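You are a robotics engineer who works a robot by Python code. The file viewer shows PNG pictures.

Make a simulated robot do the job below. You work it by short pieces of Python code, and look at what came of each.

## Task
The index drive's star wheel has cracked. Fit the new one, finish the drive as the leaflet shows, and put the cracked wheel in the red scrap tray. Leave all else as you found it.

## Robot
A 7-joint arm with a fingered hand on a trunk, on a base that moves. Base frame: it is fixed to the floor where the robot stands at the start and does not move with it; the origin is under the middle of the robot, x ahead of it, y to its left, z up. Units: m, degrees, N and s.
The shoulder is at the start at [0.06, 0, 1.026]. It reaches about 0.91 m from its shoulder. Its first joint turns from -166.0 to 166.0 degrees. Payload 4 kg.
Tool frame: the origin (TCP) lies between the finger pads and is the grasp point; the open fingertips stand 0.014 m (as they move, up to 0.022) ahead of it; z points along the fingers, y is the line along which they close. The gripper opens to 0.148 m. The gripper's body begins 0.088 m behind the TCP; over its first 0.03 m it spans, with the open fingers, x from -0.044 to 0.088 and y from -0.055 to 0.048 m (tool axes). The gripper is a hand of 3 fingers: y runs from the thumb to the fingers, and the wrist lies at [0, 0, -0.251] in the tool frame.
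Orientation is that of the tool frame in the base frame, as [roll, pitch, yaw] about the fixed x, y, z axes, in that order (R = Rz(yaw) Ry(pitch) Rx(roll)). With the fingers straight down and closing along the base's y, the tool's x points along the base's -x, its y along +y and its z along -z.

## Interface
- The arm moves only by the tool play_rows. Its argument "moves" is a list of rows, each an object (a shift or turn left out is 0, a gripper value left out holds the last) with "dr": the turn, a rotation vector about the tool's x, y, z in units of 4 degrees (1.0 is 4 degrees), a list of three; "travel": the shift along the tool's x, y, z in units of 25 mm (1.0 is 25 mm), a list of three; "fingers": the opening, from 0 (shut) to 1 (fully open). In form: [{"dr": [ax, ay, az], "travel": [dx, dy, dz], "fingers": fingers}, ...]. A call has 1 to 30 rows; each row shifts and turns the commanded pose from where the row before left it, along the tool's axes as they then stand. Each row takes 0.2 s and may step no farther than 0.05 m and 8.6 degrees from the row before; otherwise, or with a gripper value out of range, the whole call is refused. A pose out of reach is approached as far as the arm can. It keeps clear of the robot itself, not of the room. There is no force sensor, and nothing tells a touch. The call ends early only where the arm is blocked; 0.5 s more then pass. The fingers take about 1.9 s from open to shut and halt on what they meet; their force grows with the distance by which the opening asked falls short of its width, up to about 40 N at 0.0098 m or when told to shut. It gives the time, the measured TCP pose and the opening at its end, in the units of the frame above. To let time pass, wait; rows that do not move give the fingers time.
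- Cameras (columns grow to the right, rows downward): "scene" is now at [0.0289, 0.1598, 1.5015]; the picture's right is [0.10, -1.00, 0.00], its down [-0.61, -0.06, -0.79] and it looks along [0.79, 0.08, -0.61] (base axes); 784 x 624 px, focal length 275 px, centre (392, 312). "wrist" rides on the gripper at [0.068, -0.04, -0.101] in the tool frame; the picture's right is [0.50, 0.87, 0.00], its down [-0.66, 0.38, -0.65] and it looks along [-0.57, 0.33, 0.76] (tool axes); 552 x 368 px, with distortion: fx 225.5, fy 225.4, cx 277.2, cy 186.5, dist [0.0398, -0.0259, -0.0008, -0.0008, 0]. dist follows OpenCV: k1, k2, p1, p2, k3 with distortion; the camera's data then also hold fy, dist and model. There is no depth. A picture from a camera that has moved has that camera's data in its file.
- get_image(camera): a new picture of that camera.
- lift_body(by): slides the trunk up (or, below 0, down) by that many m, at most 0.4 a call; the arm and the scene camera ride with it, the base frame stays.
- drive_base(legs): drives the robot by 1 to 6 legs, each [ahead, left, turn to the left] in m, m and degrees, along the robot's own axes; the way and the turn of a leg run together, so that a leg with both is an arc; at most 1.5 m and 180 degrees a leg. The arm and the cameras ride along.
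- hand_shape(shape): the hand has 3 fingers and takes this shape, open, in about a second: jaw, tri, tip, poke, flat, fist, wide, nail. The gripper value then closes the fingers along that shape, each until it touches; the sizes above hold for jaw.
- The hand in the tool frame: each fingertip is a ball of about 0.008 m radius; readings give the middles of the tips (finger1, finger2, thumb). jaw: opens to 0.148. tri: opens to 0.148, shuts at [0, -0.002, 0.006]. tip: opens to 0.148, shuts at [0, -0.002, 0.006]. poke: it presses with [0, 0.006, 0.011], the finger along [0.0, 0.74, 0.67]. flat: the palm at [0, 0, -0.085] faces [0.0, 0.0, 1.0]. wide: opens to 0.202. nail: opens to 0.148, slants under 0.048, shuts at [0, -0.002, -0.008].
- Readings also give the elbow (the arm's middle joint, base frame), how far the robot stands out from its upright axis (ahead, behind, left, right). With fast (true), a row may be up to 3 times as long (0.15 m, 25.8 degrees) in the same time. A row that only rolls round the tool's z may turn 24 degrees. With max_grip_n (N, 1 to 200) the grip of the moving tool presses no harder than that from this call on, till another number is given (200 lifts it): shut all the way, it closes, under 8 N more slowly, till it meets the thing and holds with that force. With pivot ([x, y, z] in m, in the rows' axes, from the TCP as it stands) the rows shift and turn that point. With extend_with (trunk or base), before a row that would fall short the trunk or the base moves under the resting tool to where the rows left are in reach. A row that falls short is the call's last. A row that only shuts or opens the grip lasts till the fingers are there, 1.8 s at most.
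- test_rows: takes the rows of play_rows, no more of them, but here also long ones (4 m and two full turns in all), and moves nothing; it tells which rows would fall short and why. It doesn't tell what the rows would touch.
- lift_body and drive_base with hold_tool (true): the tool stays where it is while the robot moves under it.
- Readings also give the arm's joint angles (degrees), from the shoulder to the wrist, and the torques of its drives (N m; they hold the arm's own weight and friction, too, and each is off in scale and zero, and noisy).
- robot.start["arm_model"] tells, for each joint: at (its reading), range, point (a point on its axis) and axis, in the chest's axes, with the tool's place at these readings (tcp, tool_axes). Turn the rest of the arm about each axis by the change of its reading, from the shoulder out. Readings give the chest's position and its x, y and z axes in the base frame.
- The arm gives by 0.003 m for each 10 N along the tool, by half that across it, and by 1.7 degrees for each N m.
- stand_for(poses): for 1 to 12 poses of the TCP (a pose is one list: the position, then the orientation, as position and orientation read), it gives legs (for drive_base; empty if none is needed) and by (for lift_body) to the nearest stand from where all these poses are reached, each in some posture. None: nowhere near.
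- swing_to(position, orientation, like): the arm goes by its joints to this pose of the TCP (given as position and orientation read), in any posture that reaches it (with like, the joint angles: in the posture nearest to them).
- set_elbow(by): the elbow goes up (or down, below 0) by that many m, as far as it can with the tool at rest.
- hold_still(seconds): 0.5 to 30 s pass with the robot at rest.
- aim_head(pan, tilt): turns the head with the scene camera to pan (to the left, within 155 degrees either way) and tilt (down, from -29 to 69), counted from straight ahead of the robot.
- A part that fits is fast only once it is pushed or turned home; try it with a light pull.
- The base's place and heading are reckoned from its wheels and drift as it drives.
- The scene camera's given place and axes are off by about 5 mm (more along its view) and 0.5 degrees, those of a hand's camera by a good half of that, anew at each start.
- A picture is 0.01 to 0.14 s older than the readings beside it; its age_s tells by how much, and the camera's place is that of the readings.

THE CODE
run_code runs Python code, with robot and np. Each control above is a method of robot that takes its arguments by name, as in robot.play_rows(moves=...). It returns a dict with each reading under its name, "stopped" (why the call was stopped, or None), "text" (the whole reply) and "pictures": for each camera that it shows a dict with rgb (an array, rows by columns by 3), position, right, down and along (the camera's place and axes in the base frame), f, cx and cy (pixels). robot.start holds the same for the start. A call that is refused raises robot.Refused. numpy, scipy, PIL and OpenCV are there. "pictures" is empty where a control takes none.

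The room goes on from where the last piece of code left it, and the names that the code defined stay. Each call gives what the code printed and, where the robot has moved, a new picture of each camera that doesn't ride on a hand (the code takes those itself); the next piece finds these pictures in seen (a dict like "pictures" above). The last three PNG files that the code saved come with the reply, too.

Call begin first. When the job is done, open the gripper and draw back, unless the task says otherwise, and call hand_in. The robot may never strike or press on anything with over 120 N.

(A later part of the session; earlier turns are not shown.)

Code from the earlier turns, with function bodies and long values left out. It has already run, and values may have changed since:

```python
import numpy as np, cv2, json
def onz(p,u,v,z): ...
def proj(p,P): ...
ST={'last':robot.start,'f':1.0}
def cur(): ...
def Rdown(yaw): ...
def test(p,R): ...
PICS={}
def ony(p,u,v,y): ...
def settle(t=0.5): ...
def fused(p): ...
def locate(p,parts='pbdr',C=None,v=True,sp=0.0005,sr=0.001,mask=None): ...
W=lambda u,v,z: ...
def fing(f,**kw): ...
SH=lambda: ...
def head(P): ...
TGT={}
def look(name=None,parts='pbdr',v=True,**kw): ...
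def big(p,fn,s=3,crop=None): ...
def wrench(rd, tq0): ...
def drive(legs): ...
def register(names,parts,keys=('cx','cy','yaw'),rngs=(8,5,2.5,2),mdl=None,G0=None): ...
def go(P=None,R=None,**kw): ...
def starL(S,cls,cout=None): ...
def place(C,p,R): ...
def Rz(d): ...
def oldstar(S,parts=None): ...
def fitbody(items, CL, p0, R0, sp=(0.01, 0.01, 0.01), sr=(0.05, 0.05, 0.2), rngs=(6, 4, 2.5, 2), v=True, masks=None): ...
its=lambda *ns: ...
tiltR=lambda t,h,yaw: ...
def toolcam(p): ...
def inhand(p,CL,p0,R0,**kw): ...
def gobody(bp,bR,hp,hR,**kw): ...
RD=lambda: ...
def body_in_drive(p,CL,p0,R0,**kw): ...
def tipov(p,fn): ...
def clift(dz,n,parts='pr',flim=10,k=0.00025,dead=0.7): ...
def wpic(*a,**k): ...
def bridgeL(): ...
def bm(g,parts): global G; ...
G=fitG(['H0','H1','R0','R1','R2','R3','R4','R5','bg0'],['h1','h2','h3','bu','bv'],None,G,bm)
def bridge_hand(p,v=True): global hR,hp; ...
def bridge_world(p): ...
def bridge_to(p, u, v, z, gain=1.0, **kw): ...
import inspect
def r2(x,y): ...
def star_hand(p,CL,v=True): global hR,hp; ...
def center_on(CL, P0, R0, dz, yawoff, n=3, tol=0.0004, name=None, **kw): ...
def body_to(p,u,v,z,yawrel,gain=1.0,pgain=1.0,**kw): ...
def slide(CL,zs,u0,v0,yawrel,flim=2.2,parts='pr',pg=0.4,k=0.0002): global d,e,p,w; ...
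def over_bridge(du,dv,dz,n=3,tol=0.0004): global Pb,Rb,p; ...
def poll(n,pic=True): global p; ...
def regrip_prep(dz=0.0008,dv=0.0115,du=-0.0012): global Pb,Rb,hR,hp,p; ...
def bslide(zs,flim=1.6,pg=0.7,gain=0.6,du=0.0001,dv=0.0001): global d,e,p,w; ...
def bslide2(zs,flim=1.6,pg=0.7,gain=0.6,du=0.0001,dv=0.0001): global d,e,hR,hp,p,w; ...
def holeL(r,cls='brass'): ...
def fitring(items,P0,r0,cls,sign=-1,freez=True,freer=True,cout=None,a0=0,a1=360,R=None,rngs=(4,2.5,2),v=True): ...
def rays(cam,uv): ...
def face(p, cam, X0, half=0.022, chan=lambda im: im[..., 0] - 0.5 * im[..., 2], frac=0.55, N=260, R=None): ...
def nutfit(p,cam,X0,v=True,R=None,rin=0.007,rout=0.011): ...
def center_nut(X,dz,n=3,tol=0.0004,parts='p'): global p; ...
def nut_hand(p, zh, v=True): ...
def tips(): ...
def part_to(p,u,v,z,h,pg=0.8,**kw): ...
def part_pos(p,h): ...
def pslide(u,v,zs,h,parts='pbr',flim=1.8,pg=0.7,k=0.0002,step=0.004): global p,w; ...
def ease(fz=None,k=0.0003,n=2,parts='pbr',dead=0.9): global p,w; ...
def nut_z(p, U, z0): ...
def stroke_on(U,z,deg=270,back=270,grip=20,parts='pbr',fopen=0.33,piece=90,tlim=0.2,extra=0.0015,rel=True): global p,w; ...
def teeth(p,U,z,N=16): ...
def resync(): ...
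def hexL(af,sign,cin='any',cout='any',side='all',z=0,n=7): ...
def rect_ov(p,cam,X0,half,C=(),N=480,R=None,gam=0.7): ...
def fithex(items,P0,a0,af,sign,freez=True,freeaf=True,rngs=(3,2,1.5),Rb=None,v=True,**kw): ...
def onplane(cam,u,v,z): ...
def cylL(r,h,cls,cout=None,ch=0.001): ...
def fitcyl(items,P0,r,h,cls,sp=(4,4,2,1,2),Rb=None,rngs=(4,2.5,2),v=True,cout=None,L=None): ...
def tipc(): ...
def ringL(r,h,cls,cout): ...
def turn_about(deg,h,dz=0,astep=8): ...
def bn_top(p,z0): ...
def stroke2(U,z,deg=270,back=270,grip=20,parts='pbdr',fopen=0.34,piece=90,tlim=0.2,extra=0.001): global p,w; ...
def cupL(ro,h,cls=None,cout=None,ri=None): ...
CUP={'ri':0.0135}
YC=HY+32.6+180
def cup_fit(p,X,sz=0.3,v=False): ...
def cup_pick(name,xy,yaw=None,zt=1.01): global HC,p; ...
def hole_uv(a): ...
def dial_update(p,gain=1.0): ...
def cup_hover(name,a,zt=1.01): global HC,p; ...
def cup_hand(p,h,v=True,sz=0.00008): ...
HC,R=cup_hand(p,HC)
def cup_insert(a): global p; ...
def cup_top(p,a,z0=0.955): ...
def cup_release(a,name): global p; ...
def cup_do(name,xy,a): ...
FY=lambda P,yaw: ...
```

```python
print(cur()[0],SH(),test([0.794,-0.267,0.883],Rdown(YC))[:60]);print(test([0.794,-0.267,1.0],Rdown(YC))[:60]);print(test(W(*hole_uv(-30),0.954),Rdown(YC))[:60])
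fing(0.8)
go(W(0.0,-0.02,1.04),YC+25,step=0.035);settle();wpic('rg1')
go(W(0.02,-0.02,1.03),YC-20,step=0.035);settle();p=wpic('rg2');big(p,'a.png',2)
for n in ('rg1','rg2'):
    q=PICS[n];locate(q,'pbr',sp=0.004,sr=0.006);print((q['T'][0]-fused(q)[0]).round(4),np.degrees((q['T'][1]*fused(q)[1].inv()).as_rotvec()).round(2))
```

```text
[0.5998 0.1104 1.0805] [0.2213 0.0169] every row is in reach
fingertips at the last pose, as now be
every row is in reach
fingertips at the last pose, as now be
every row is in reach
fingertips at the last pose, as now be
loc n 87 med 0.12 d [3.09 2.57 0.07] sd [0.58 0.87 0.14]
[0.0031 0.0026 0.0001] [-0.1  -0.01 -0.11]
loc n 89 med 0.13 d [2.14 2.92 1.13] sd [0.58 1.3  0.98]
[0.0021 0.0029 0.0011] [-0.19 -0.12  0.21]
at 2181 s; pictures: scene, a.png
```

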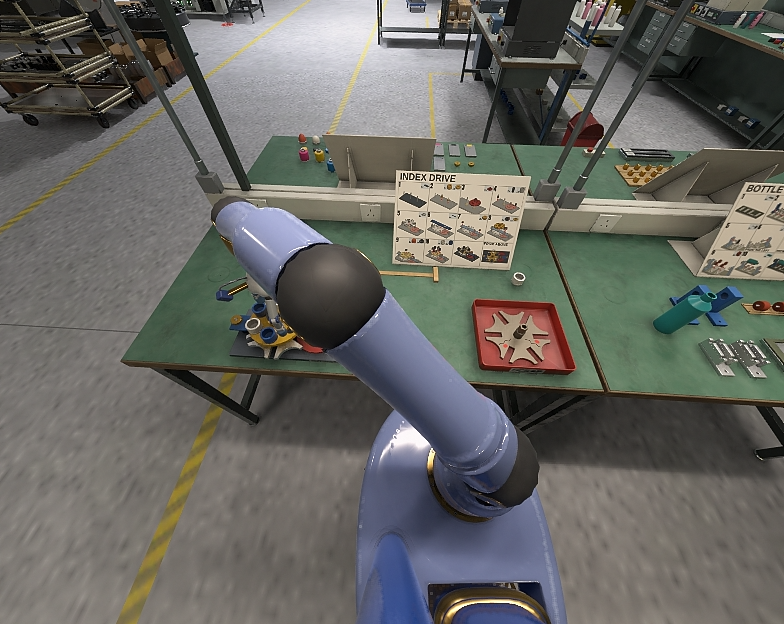

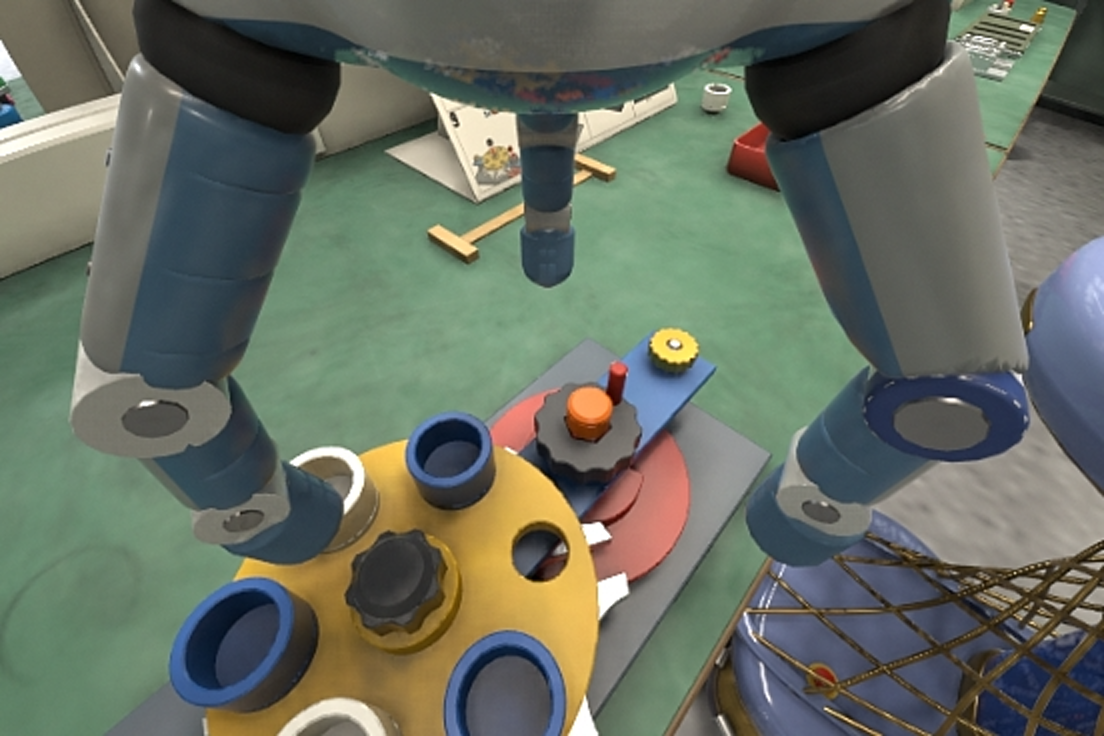

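```python
import inspect
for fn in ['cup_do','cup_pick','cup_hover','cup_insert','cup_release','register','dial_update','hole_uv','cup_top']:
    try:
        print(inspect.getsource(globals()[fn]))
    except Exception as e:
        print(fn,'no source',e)
print(G); print(list(PICS.keys())[-10:]); print(cur())
```

```text
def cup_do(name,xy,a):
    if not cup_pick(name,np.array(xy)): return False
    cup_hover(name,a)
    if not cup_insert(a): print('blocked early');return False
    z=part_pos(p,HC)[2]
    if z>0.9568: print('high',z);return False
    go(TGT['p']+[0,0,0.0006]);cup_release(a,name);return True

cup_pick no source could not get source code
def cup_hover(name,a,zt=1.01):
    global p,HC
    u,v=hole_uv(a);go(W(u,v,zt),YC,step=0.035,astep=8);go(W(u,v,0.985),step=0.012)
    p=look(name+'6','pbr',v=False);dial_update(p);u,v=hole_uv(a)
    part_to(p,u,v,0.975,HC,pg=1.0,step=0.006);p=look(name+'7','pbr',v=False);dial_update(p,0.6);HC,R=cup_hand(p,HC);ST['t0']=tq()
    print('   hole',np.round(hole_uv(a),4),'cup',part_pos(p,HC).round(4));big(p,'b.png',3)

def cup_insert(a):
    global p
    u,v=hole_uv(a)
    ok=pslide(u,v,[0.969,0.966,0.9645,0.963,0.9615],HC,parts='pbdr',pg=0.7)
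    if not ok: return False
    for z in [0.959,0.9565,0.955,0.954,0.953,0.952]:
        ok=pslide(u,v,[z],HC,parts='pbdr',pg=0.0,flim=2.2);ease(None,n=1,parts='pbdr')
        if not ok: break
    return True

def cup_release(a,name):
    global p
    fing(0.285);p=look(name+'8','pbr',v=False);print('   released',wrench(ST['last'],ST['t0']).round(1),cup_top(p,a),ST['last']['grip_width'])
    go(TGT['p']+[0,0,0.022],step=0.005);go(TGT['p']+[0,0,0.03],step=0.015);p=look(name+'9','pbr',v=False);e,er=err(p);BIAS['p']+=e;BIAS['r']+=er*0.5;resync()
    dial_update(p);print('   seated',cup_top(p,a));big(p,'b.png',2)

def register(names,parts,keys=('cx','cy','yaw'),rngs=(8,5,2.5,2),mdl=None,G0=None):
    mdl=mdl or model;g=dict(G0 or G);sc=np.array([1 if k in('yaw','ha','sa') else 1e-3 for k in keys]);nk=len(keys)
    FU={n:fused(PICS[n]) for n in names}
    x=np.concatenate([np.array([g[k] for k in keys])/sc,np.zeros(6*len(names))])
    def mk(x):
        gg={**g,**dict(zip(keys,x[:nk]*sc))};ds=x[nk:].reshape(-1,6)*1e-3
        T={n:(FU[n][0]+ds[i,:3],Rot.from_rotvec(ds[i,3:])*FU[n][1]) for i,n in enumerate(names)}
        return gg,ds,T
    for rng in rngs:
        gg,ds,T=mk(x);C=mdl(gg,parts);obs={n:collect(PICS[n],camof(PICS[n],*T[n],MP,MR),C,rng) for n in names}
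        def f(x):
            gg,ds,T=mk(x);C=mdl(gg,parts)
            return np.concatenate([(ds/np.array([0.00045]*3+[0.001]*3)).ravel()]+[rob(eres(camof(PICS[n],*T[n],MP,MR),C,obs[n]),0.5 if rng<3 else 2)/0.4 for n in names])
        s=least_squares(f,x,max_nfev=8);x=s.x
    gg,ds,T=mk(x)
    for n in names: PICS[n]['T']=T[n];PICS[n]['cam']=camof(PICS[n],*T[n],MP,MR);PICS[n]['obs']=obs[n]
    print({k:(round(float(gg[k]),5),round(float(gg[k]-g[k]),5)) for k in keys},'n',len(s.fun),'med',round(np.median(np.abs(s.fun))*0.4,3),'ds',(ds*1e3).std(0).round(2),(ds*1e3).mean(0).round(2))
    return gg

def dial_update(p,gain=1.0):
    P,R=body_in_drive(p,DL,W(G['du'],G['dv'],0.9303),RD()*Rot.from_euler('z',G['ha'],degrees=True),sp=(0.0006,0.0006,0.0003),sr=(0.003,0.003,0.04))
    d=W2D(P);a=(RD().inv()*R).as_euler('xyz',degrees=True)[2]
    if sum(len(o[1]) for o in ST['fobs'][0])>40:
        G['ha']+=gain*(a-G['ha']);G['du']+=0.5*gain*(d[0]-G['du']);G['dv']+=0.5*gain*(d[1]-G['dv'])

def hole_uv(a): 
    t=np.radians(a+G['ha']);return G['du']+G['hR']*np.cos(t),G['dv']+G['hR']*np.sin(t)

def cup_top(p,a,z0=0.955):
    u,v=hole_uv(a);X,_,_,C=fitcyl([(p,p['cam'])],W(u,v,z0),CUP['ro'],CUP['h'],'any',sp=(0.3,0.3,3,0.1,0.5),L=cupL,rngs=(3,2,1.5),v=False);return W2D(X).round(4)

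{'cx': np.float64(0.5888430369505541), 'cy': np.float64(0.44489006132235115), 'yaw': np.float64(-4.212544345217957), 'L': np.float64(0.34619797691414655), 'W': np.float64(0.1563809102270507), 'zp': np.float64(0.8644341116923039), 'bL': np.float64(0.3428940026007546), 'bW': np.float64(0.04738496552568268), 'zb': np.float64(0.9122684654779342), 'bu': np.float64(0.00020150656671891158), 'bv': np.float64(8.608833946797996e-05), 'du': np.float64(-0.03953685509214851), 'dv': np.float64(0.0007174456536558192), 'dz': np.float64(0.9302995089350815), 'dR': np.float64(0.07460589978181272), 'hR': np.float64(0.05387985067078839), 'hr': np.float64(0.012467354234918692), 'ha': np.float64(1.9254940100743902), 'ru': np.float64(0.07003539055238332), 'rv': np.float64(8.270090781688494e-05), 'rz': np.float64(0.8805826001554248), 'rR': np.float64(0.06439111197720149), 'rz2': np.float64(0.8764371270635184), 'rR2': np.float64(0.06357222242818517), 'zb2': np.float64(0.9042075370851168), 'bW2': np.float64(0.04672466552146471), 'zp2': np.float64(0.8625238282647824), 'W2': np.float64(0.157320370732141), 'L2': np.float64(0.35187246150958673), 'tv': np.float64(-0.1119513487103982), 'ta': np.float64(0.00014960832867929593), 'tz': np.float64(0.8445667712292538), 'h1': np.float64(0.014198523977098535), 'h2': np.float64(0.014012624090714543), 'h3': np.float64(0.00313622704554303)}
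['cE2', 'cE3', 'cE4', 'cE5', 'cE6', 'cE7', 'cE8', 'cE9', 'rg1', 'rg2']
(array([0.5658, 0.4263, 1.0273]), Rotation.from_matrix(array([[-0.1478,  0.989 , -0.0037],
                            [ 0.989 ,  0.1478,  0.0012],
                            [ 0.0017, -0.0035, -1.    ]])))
at 2181 s; pictures: none, as the robot has not moved
```

```python
G0_=dict(G)
G.update(register(['rg1','rg2'],'pbr'))
print(G['cx'],G['cy'],G['yaw'])
p=look('rg3','pbr',v=True)
dial_update(p);print(G['ha'],G['du'],G['dv'])
for a in [-90,210,150,90,30]:
    try: print(a,np.round(hole_uv(a),4),cup_top(p,a))
    except Exception as e: print(a,e)
big(p,'b.png',2)
```

```text
{'cx': (0.58574, -0.0031), 'cy': (0.44296, -0.00193), 'yaw': (-4.21588, -0.00333)} n 227 med 0.116 ds [0.06 0.07 0.41 0.33 0.07 0.37] [ 0.    0.    0.36 -0.27 -0.11  0.  ]
0.5857403315064132 0.44296012745565694 -4.215879077886461
look n 131 err mm [-1.21 -0.26 -1.3 ] deg [-0.02  0.22  0.15] w 0.1161 tq [-0.22, -17.22, -1.65, -6.09, -0.01, 0.01, -0.03]
  body uvz [-0.0395  0.0005  0.9305] rpy [0.   0.02 2.08] n 35
1.9254940100743902 -0.03953685509214851 0.0007174456536558192
-90 [-0.0377 -0.0531] [-0.0375 -0.0538  0.9579]
210 [-0.0853 -0.0278] [-0.0857 -0.028   0.955 ]
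150 [-0.0871  0.0261] [-0.0876  0.0257  0.9551]
90 [-0.0413  0.0546] [-0.042   0.0545  0.9555]
30 [0.0062 0.0292] [0.0066 0.0289 0.9565]
at 2182 s; pictures: scene, b.png
```

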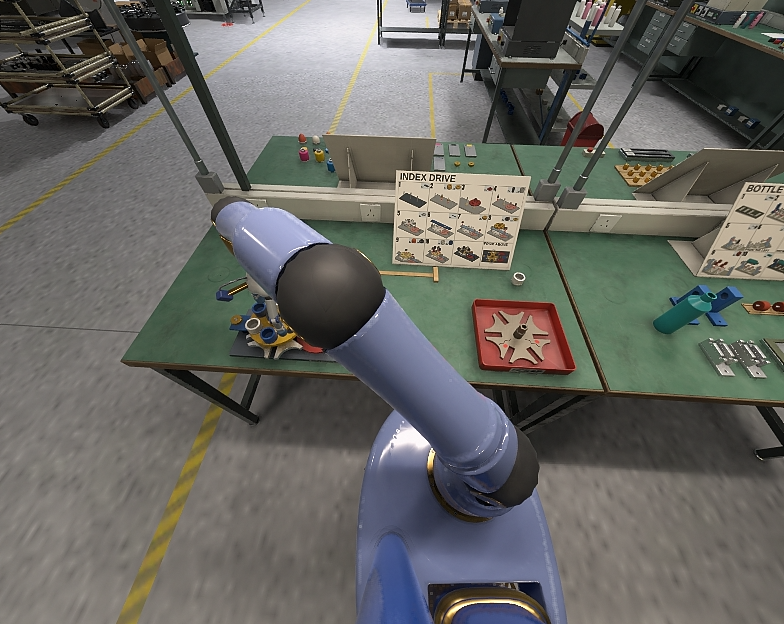

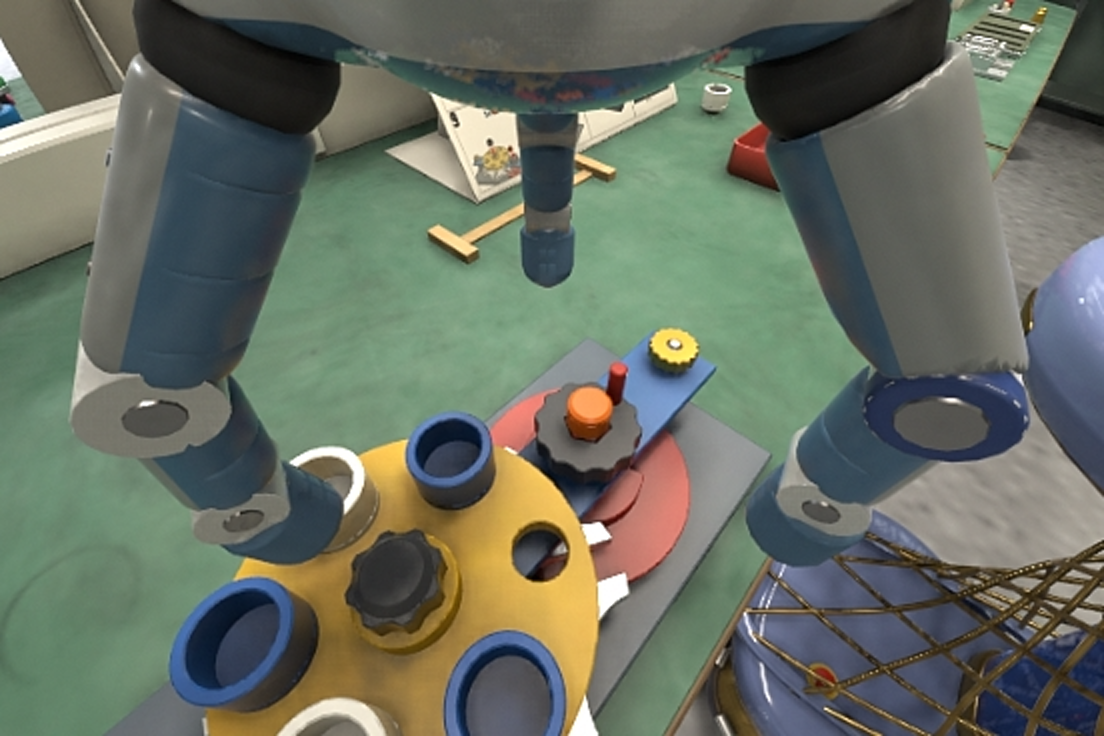

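```python
G['ha']=2.05;G['dv']=0.0005
go(np.array([0.60,0.30,1.04]),YC,step=0.035,astep=8)
go(np.array([0.66,-0.10,1.04]),YC,step=0.04,astep=8)
go(np.array([0.75,-0.269,1.02]),YC,step=0.035,astep=8)
p=wpic('cF0');big(p,'b.png',2);print(cur()[0],ST['last']['joints'] if 'joints' in ST['last'] else list(ST['last'].keys()))
```

```text
[ 0.7486 -0.2695  1.0207] ['stopped', 'text', 'time', 'position', 'orientation', 'grip_width', 'shape', 'fingertips', 'joint angles', 'joint torques', 'elbow', "joints allow a turn about the tool's z of", 'trunk travel left (down, up)', 'robot x, y, heading', 'stands out', 'chest position', 'chest axes', 'head pan, tilt', 'pictures']
at 2187 s; pictures: scene, b.png
```

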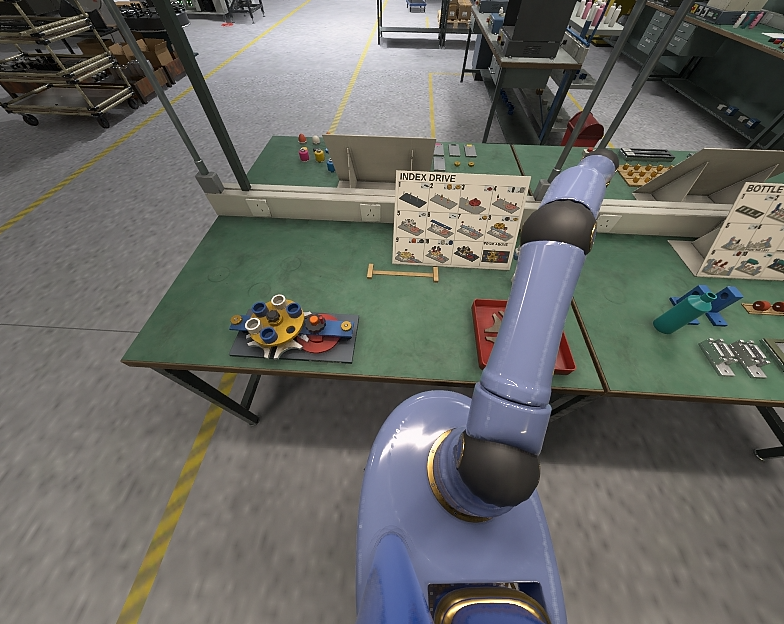

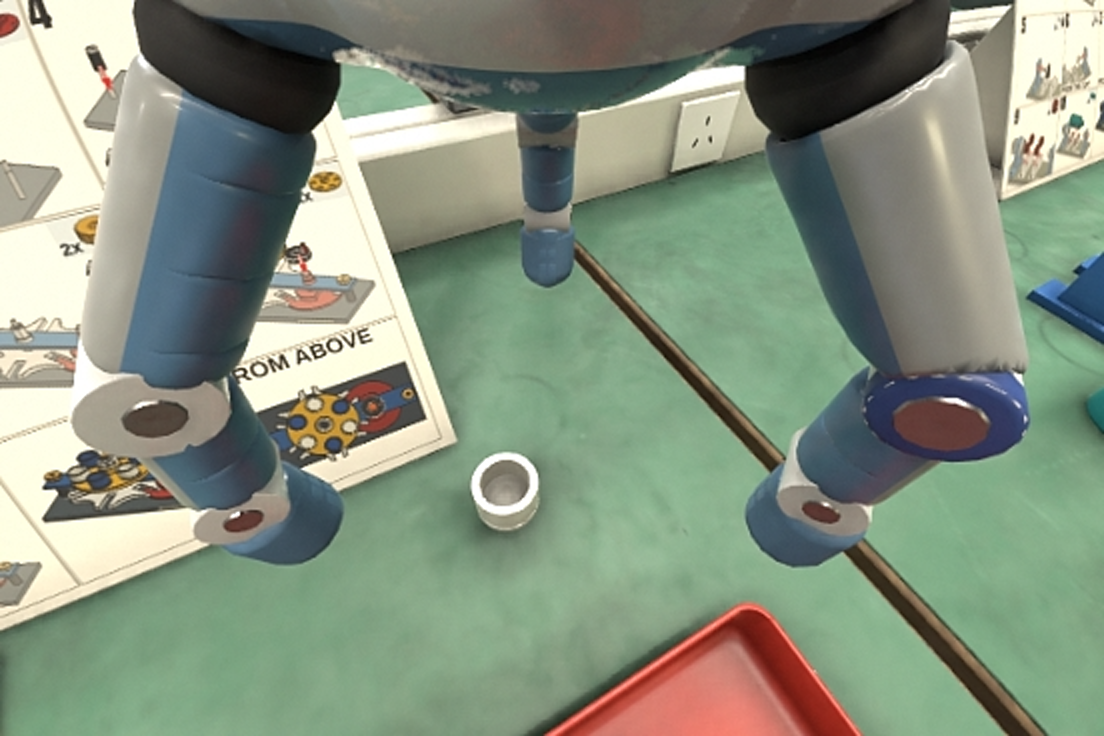

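```python
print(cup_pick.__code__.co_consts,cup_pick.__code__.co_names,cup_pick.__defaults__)
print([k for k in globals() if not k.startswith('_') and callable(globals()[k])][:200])
print(p.keys())
def ray(p,px,py):
    import cv2
    K=np.array([[225.5,0,277.2],[0,225.4,186.5],[0,0,1]]);d=np.array([0.0398,-0.0259,-0.0008,-0.0008,0])
    x,y=cv2.undistortPoints(np.array([[[px,py]]],float),K,d)[0,0]
    return np.array(p['position']),np.array(p['right'])*x+np.array(p['down'])*y+np.array(p['along'])
def hit_(p,px,py,z):
    o,d=ray(p,px,py);return o+d*(z-o[2])/d[2]
print('corner',hit_(p,457/2,441/2,0.8445),'edge',hit_(p,0,631/2,0.8445),'cup',hit_(p,505/2,486/2,0.8445+CUP['h']),CUP)
```

```text
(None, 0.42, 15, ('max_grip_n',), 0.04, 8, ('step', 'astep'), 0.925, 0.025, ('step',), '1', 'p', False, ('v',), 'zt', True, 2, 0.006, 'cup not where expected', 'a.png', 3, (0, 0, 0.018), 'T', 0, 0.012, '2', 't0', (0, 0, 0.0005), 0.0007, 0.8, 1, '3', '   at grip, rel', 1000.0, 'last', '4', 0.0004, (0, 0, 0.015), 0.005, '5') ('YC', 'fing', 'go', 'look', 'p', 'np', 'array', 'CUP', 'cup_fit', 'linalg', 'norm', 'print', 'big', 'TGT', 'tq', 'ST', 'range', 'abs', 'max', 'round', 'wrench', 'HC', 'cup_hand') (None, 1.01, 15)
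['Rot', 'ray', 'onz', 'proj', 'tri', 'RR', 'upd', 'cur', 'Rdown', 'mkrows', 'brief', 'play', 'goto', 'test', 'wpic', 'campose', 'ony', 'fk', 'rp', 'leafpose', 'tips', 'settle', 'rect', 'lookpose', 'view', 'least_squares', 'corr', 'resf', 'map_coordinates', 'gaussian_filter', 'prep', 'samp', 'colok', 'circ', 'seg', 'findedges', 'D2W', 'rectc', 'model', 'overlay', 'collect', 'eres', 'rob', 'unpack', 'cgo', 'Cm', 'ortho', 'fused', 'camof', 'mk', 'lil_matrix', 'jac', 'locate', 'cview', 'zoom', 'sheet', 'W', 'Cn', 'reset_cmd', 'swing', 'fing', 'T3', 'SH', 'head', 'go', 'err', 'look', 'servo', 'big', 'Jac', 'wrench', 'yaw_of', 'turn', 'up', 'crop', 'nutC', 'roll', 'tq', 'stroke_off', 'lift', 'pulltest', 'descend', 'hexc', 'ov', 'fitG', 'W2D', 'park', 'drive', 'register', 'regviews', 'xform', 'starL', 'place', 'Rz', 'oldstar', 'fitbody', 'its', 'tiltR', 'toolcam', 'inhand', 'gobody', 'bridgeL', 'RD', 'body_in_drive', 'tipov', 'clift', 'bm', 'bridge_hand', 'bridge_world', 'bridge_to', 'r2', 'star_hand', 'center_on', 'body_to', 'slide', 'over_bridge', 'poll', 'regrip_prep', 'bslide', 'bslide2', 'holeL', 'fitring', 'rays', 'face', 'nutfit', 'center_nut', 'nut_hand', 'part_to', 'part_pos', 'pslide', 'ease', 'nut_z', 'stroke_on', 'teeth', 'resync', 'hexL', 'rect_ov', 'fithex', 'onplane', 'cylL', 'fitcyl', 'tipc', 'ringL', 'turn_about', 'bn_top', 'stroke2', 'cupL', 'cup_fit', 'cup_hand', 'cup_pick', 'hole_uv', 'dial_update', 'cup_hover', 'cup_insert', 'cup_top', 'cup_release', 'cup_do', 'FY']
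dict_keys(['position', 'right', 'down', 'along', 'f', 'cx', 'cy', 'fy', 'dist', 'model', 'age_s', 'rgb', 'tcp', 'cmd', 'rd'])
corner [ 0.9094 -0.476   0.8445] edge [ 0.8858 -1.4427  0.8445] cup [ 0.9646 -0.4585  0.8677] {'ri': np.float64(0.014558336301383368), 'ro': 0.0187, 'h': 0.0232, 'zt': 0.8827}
at 2187 s; pictures: none, as the robot has not moved
```

```python
import types,dis
def names(c):
    s=set(c.co_names)
    for k in c.co_consts:
        if isinstance(k,types.CodeType): s|=names(k)
    return s
users=[k for k,v in globals().items() if isinstance(v,types.FunctionType) and 'ray' in names(v.__code__)]
print(users)
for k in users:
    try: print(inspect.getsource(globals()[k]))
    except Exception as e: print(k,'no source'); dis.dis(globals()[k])
print('corner',hit_(p,551-457/2,367-441/2,0.8595),'edge',hit_(p,551-0,367-631/2,0.8595),'cup',hit_(p,551-505/2,367-486/2,0.8827))
```

```text
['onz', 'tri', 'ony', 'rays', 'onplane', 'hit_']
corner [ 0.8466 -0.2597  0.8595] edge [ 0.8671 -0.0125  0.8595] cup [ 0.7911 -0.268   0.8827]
at 2187 s; pictures: none, as the robot has not moved
```

```python
def ray(p,u,v):
    if p.get('dist') is not None and np.any(p.get('dist')):
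        K=np.array([[p['f'],0,p['cx']],[0,p.get('fy',p['f']),p['cy']],[0,0,1.]])
        x,y=cv2.undistortPoints(np.array([[[u,v]]],float),K,np.array(p['dist'],float))[0,0]
    else:
        x,y=(u-p['cx'])/p['f'],(v-p['cy'])/p['f']
    d=np.array(p['right'])*x+np.array(p['down'])*y+np.array(p['along'])
    return np.array(p['position'],float),d/np.linalg.norm(d)
for c in [p,PICS['rg3']['cam']]:
    X=onz(c,100,80,0.86);print(X,proj(c,X))
R=cur()[1]
print('tool axes',R.as_matrix().round(2))
c=np.array([0.791,-0.268,0.875])
for nm,t in [('f1',[0.071*.42,0.041*.42,0.006]),('f2',[-0.071*.42,0.041*.42,0.006]),('th',[0,-0.082*.42,0.006]),('knuckle th',[0,-0.07,-0.04]),('kn f1',[0.06,0.035,-0.04]),('kn f2',[-0.06,0.035,-0.04]),('body',[-0.044,-0.055,-0.088]),('body2',[0.088,-0.055,-0.088])]:
    print(nm,(c+R.apply(t)).round(3))
# leaflet right edge points
print(ony(p,551-457/2,367-441/2,-0.26),ony(p,551-340/2,367-120/2,-0.26))
```

```text
[ 0.6454 -0.4304  0.86  ] [[100.0133  80.0218]]
[0.409  0.3005 0.86  ] [[100.  80.]]
tool axes [[-0.48  0.88 -0.  ]
 [ 0.88  0.48  0.  ]
 [ 0.   -0.   -1.  ]]
f1 [ 0.792 -0.234  0.869]
f2 [ 0.82  -0.286  0.869]
th [ 0.761 -0.284  0.869]
knuckle th [ 0.729 -0.301  0.915]
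kn f1 [ 0.793 -0.199  0.915]
kn f2 [ 0.85  -0.304  0.915]
body [ 0.764 -0.333  0.963]
body2 [ 0.701 -0.217  0.963]
[ 0.8481 -0.26    0.8571] [ 0.8954 -0.26    1.0445]
at 2187 s; pictures: none, as the robot has not moved
```

```python
ok=cup_pick('cF',np.array([0.791,-0.268]));print(ok,cur()[0],ST['last']['grip_width'])
if ok:
    big(p,'a.png',2)
    go(np.array([0.72,-0.20,1.01]),YC,step=0.03,astep=8)
    cup_hover('cF',-30)
```

```text
cyl [ 790.83 -267.52  882.82   18.76   23.4 ] n 43 med 0.37
   at grip, rel [ 3.12 -2.03  0.14] [ 0.1 -0.1 -0.1  0. ]
   cup in hand [-0.27  1.08 -0.63] tilt [-0.4  0.9  0. ] n 90 tips [-0.8   1.63] w 0.0331
   cup in hand [-0.34  0.9  -0.62] tilt [-0.6  0.8 -0. ] n 90 tips [-0.8   1.63] w 0.0331
True [ 0.7908 -0.2678  1.011 ] 0.0331
  body uvz [-0.0393  0.0005  0.9302] rpy [-0.01 -0.02  2.23] n 30
  body uvz [-0.0389  0.0005  0.9303] rpy [-0.    0.02  2.23] n 21
   cup in hand [-0.1   2.25 -0.61] tilt [ 0.6 -0.1  0. ] n 90 tips [-0.34  2.45] w 0.0328
   hole [ 0.0081 -0.0248] cup [ 0.0084 -0.0243  0.9754]
at 2209 s; pictures: scene, a.png, b.png
```

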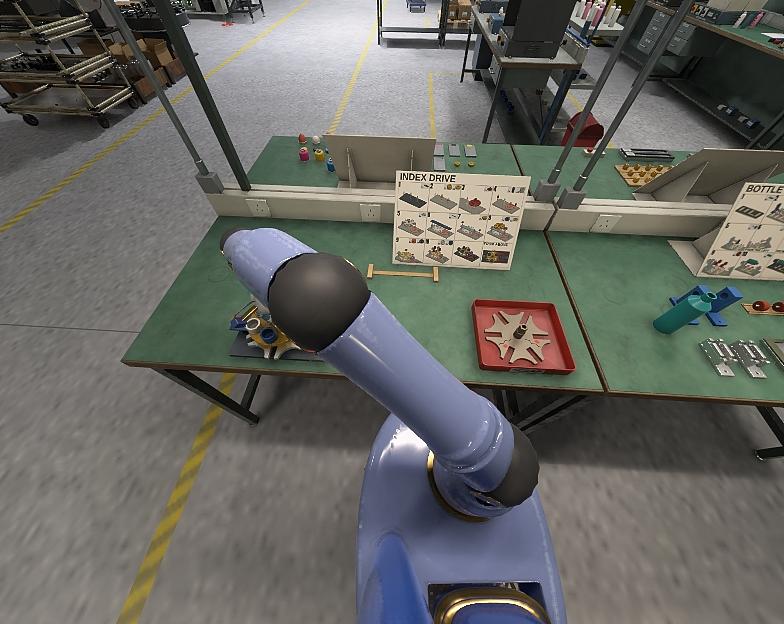

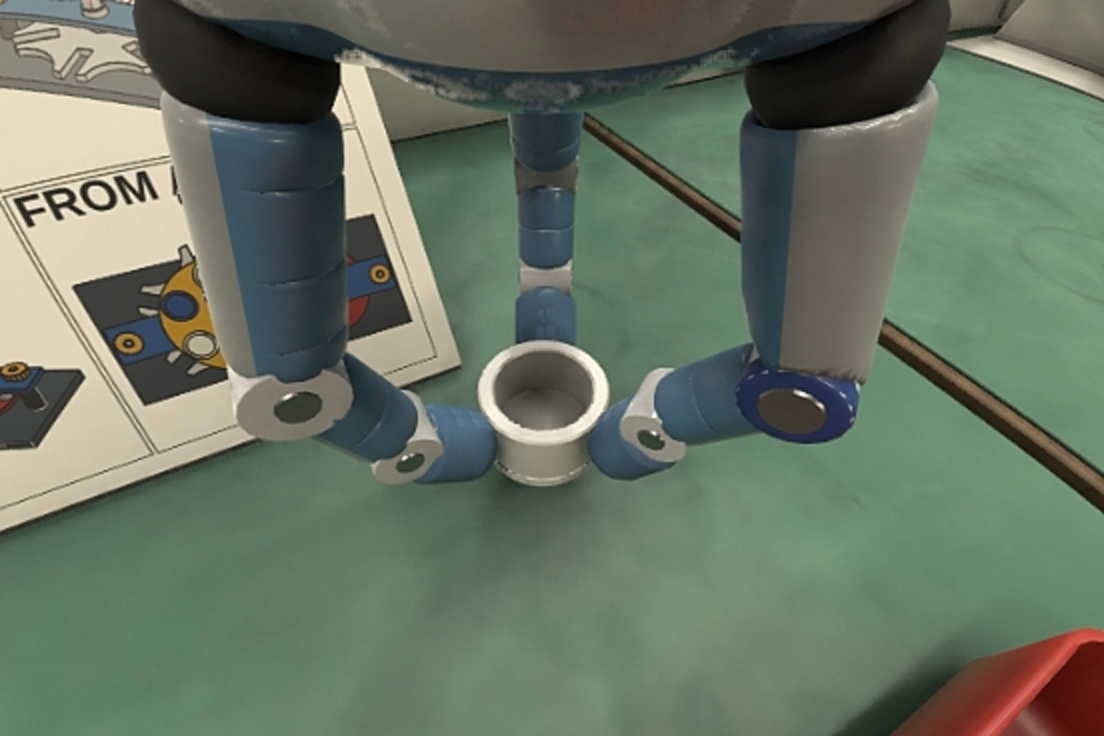

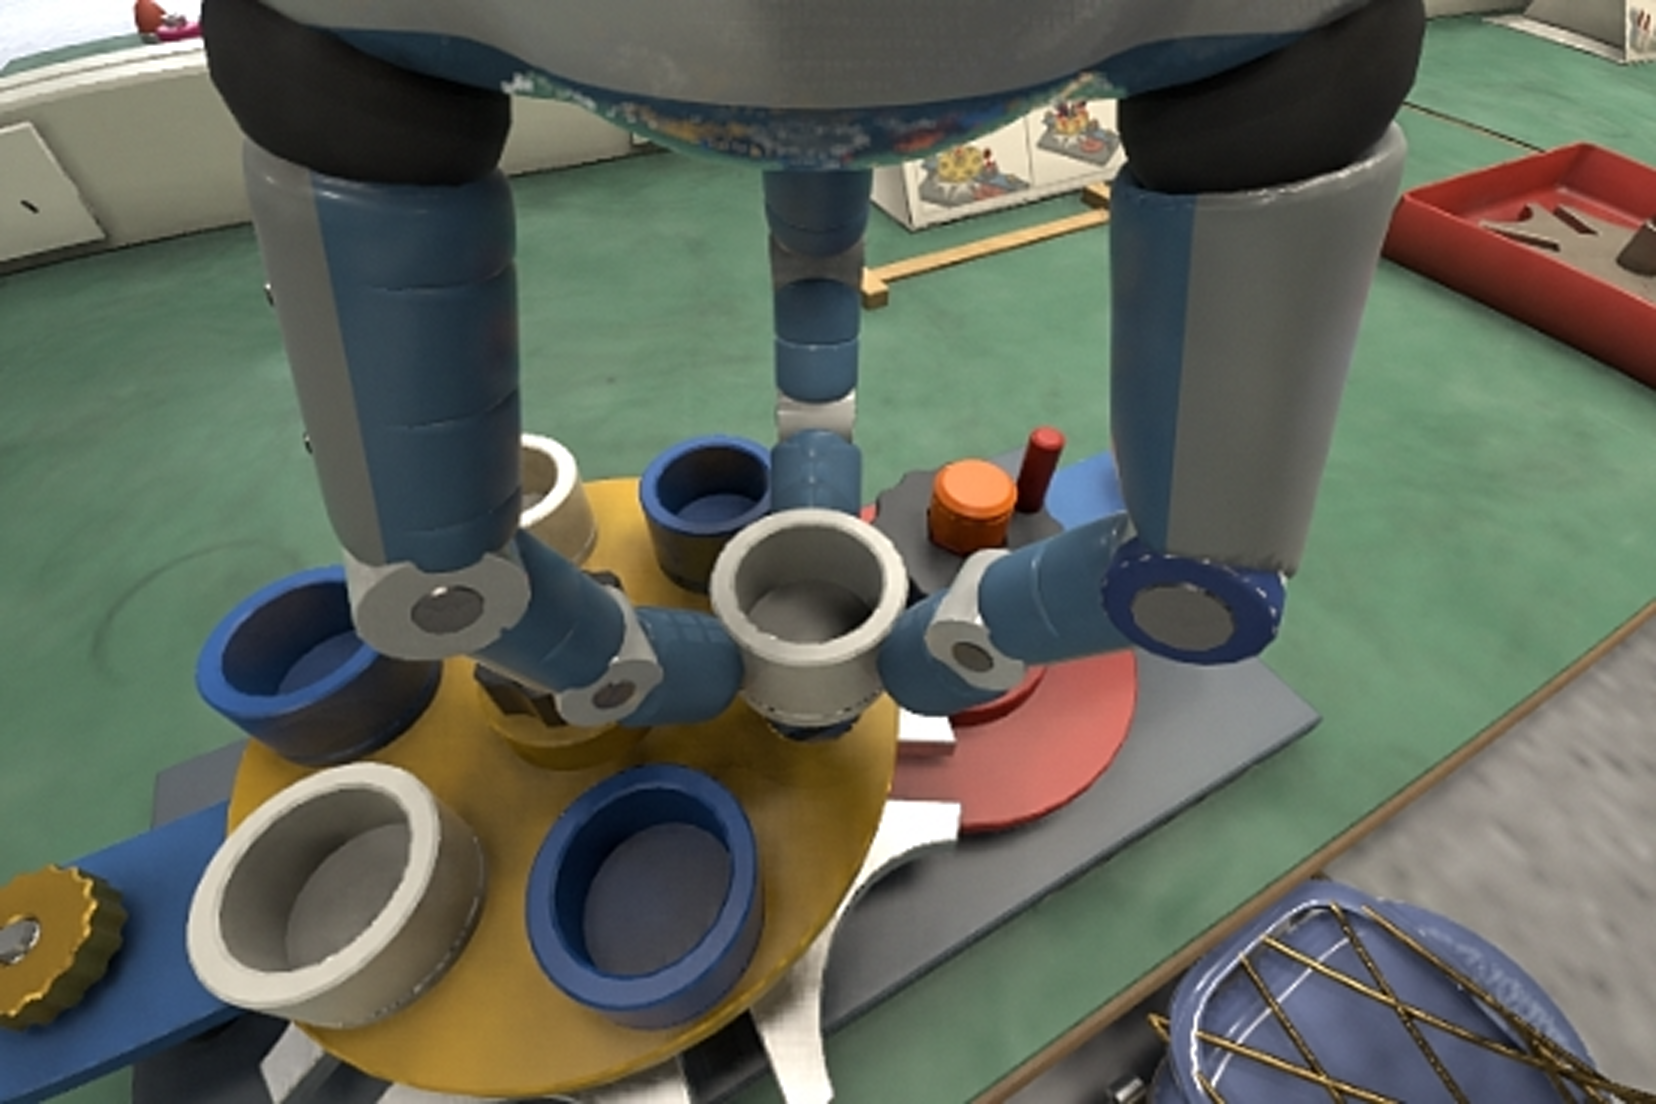

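```python
ok=cup_insert(-30);print(ok,part_pos(p,HC).round(4),wrench(ST['last'],ST['t0']).round(1));big(p,'b.png',2)
```

```text
part uvz [ 0.0076 -0.0247  0.9696] F [-0.12 -0.02  0.07 -0.02] w 0.0328 nobs 61
  part uvz [ 0.0076 -0.0242  0.9656] F [ 0.01 -0.23 -0.12 -0.03] w 0.032 nobs 54
  part uvz [ 0.0073 -0.025   0.9643] F [ 0.09 -0.15 -0.16 -0.02] w 0.032 nobs 57
  part uvz [ 0.008  -0.0248  0.9628] F [ 0.01 -0.29 -0.25  0.  ] w 0.032 nobs 56
  part uvz [ 0.0081 -0.0249  0.9616] F [ 0.02 -0.14  0.02 -0.01] w 0.032 nobs 54
  part uvz [ 0.0084 -0.0252  0.9593] F [ 0.09 -0.33  0.07 -0.  ] w 0.0319 nobs 52
  part uvz [ 0.0079 -0.0247  0.9568] F [-0.04 -0.22 -0.   -0.01] w 0.0319 nobs 49
  part uvz [ 0.0084 -0.0247  0.9552] F [ 0.37  0.03 -2.8  -0.06] w 0.0322 nobs 48
contact
True [ 0.0084 -0.0247  0.9552] [ 0.4  0.  -2.8 -0.1]
at 2217 s; pictures: scene, b.png
```

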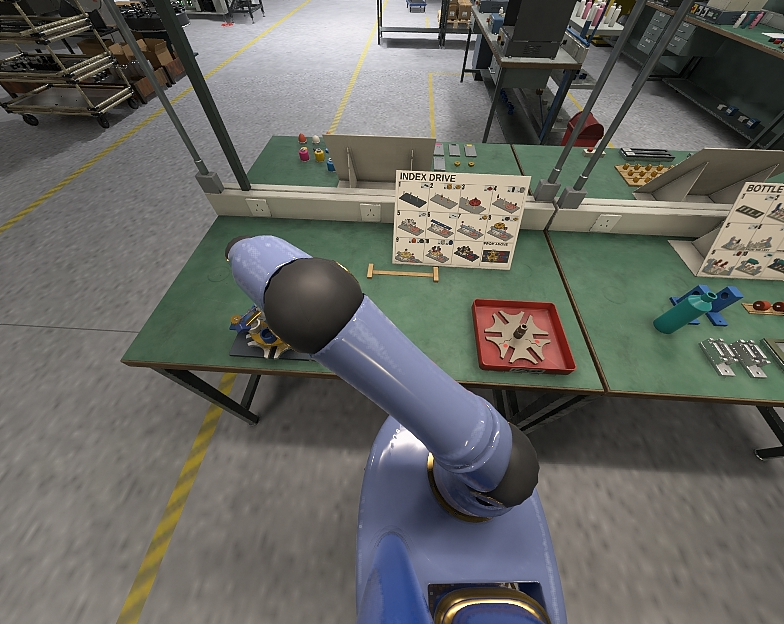

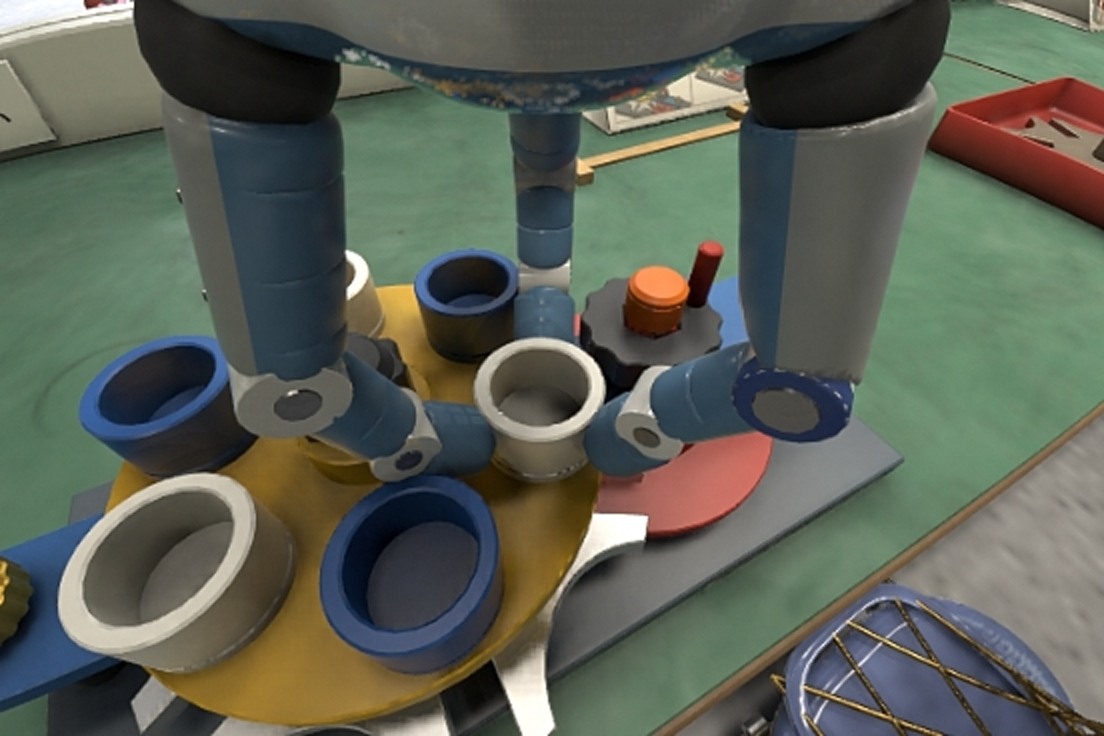

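```python
go(TGT['p']+[0,0,0.0006]);cup_release(-30,'cF')
```

```text
released [ 0.1 -0.1 -0.8  0. ] [ 0.0086 -0.0243  0.9559] 0.0422
  body uvz [-0.0391  0.0005  0.9302] rpy [-0.01  0.01 -4.12] n 29
   seated [ 0.0086 -0.0243  0.9559]
at 2223 s; pictures: scene, b.png
```

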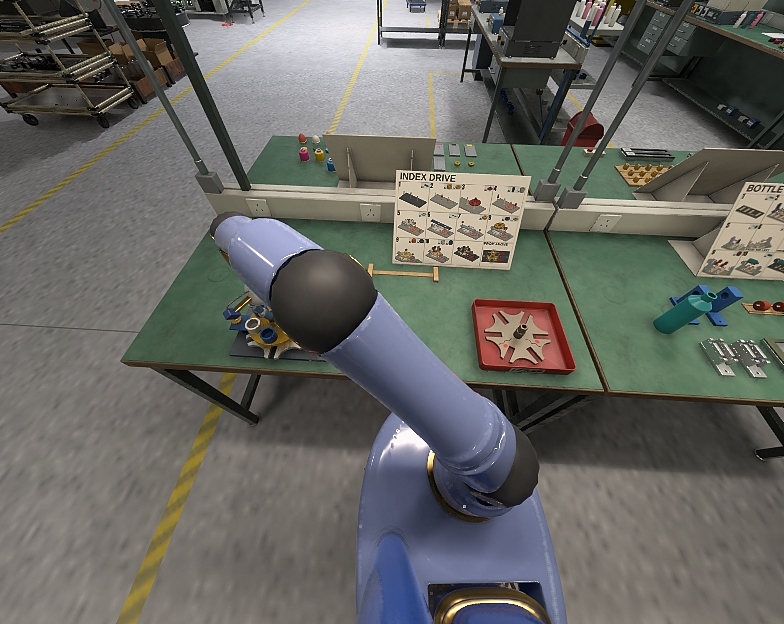

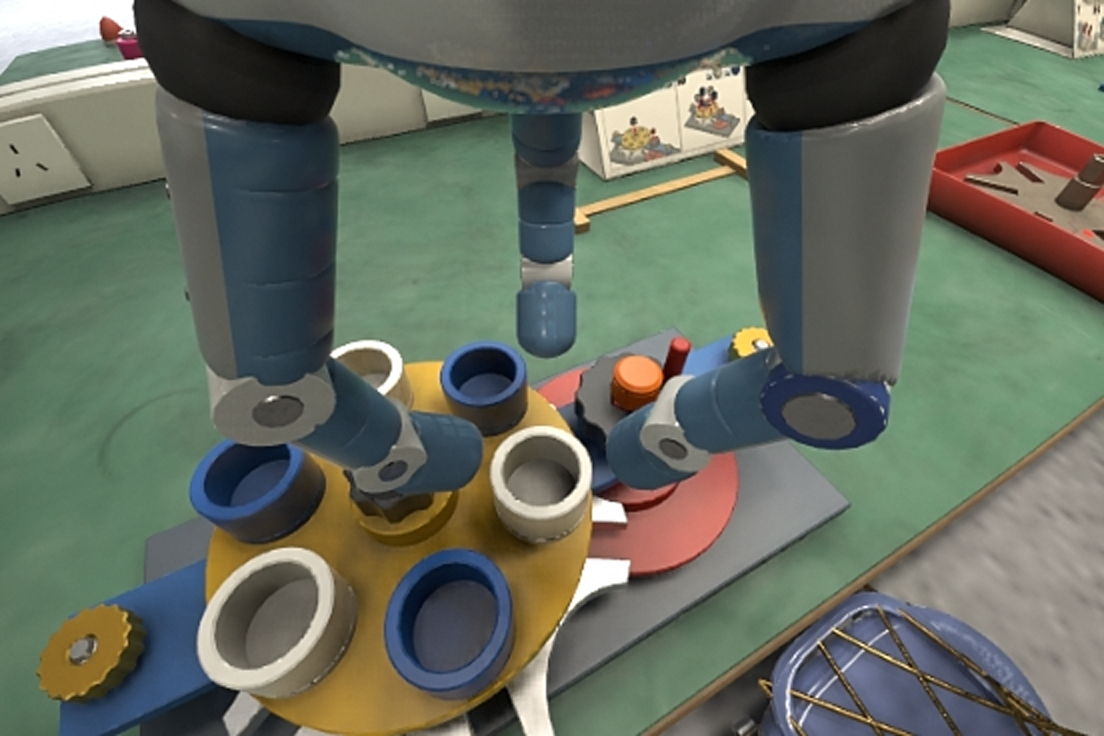

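```python
go(TGT['p']+[0,0,0.02],step=0.02);fing(1.0)
go(W(-0.02,-0.01,1.02),YC,step=0.03)
p=look('fin1','pbr',v=False);big(p,'a.png',3)
for a in [-90,210,150,90,30,-30]: print(a,np.round(hole_uv(a),4),cup_top(p,a))
go(W(0.02,-0.05,1.02),YC+25,step=0.03,astep=8)
p=look('fin2','pbr',v=False);big(p,'b.png',3)
for a in [-90,210,150,90,30,-30]: print(a,np.round(hole_uv(a),4),cup_top(p,a))
print([k for k in PICS if 'lea' in k.lower() or k.startswith('L')][:30])
```

```text
-90 [-0.0376 -0.0533] [-0.0375 -0.0539  0.9567]
210 [-0.0852 -0.0281] [-0.0854 -0.028   0.9548]
150 [-0.0871  0.0258] [-0.0873  0.0257  0.955 ]
90 [-0.0415  0.0543] [-0.0417  0.0544  0.9555]
30 [0.0061 0.0291] [0.0066 0.0289 0.9564]
-30 [ 0.0081 -0.0248] [ 0.0084 -0.0243  0.956 ]
-90 [-0.0376 -0.0533] [-0.0371 -0.0534  0.9548]
210 [-0.0852 -0.0281] [-0.085  -0.0279  0.955 ]
150 [-0.0871  0.0258] [-0.087   0.026   0.9548]
90 [-0.0415  0.0543] [-0.0413  0.0545  0.9554]
30 [0.0061 0.0291] [0.0073 0.0293 0.9557]
-30 [ 0.0081 -0.0248] [ 0.0089 -0.0242  0.9558]
['L0', 'L3', 'L4', 'L1', 'L2']
at 2228 s; pictures: scene, a.png, b.png
```

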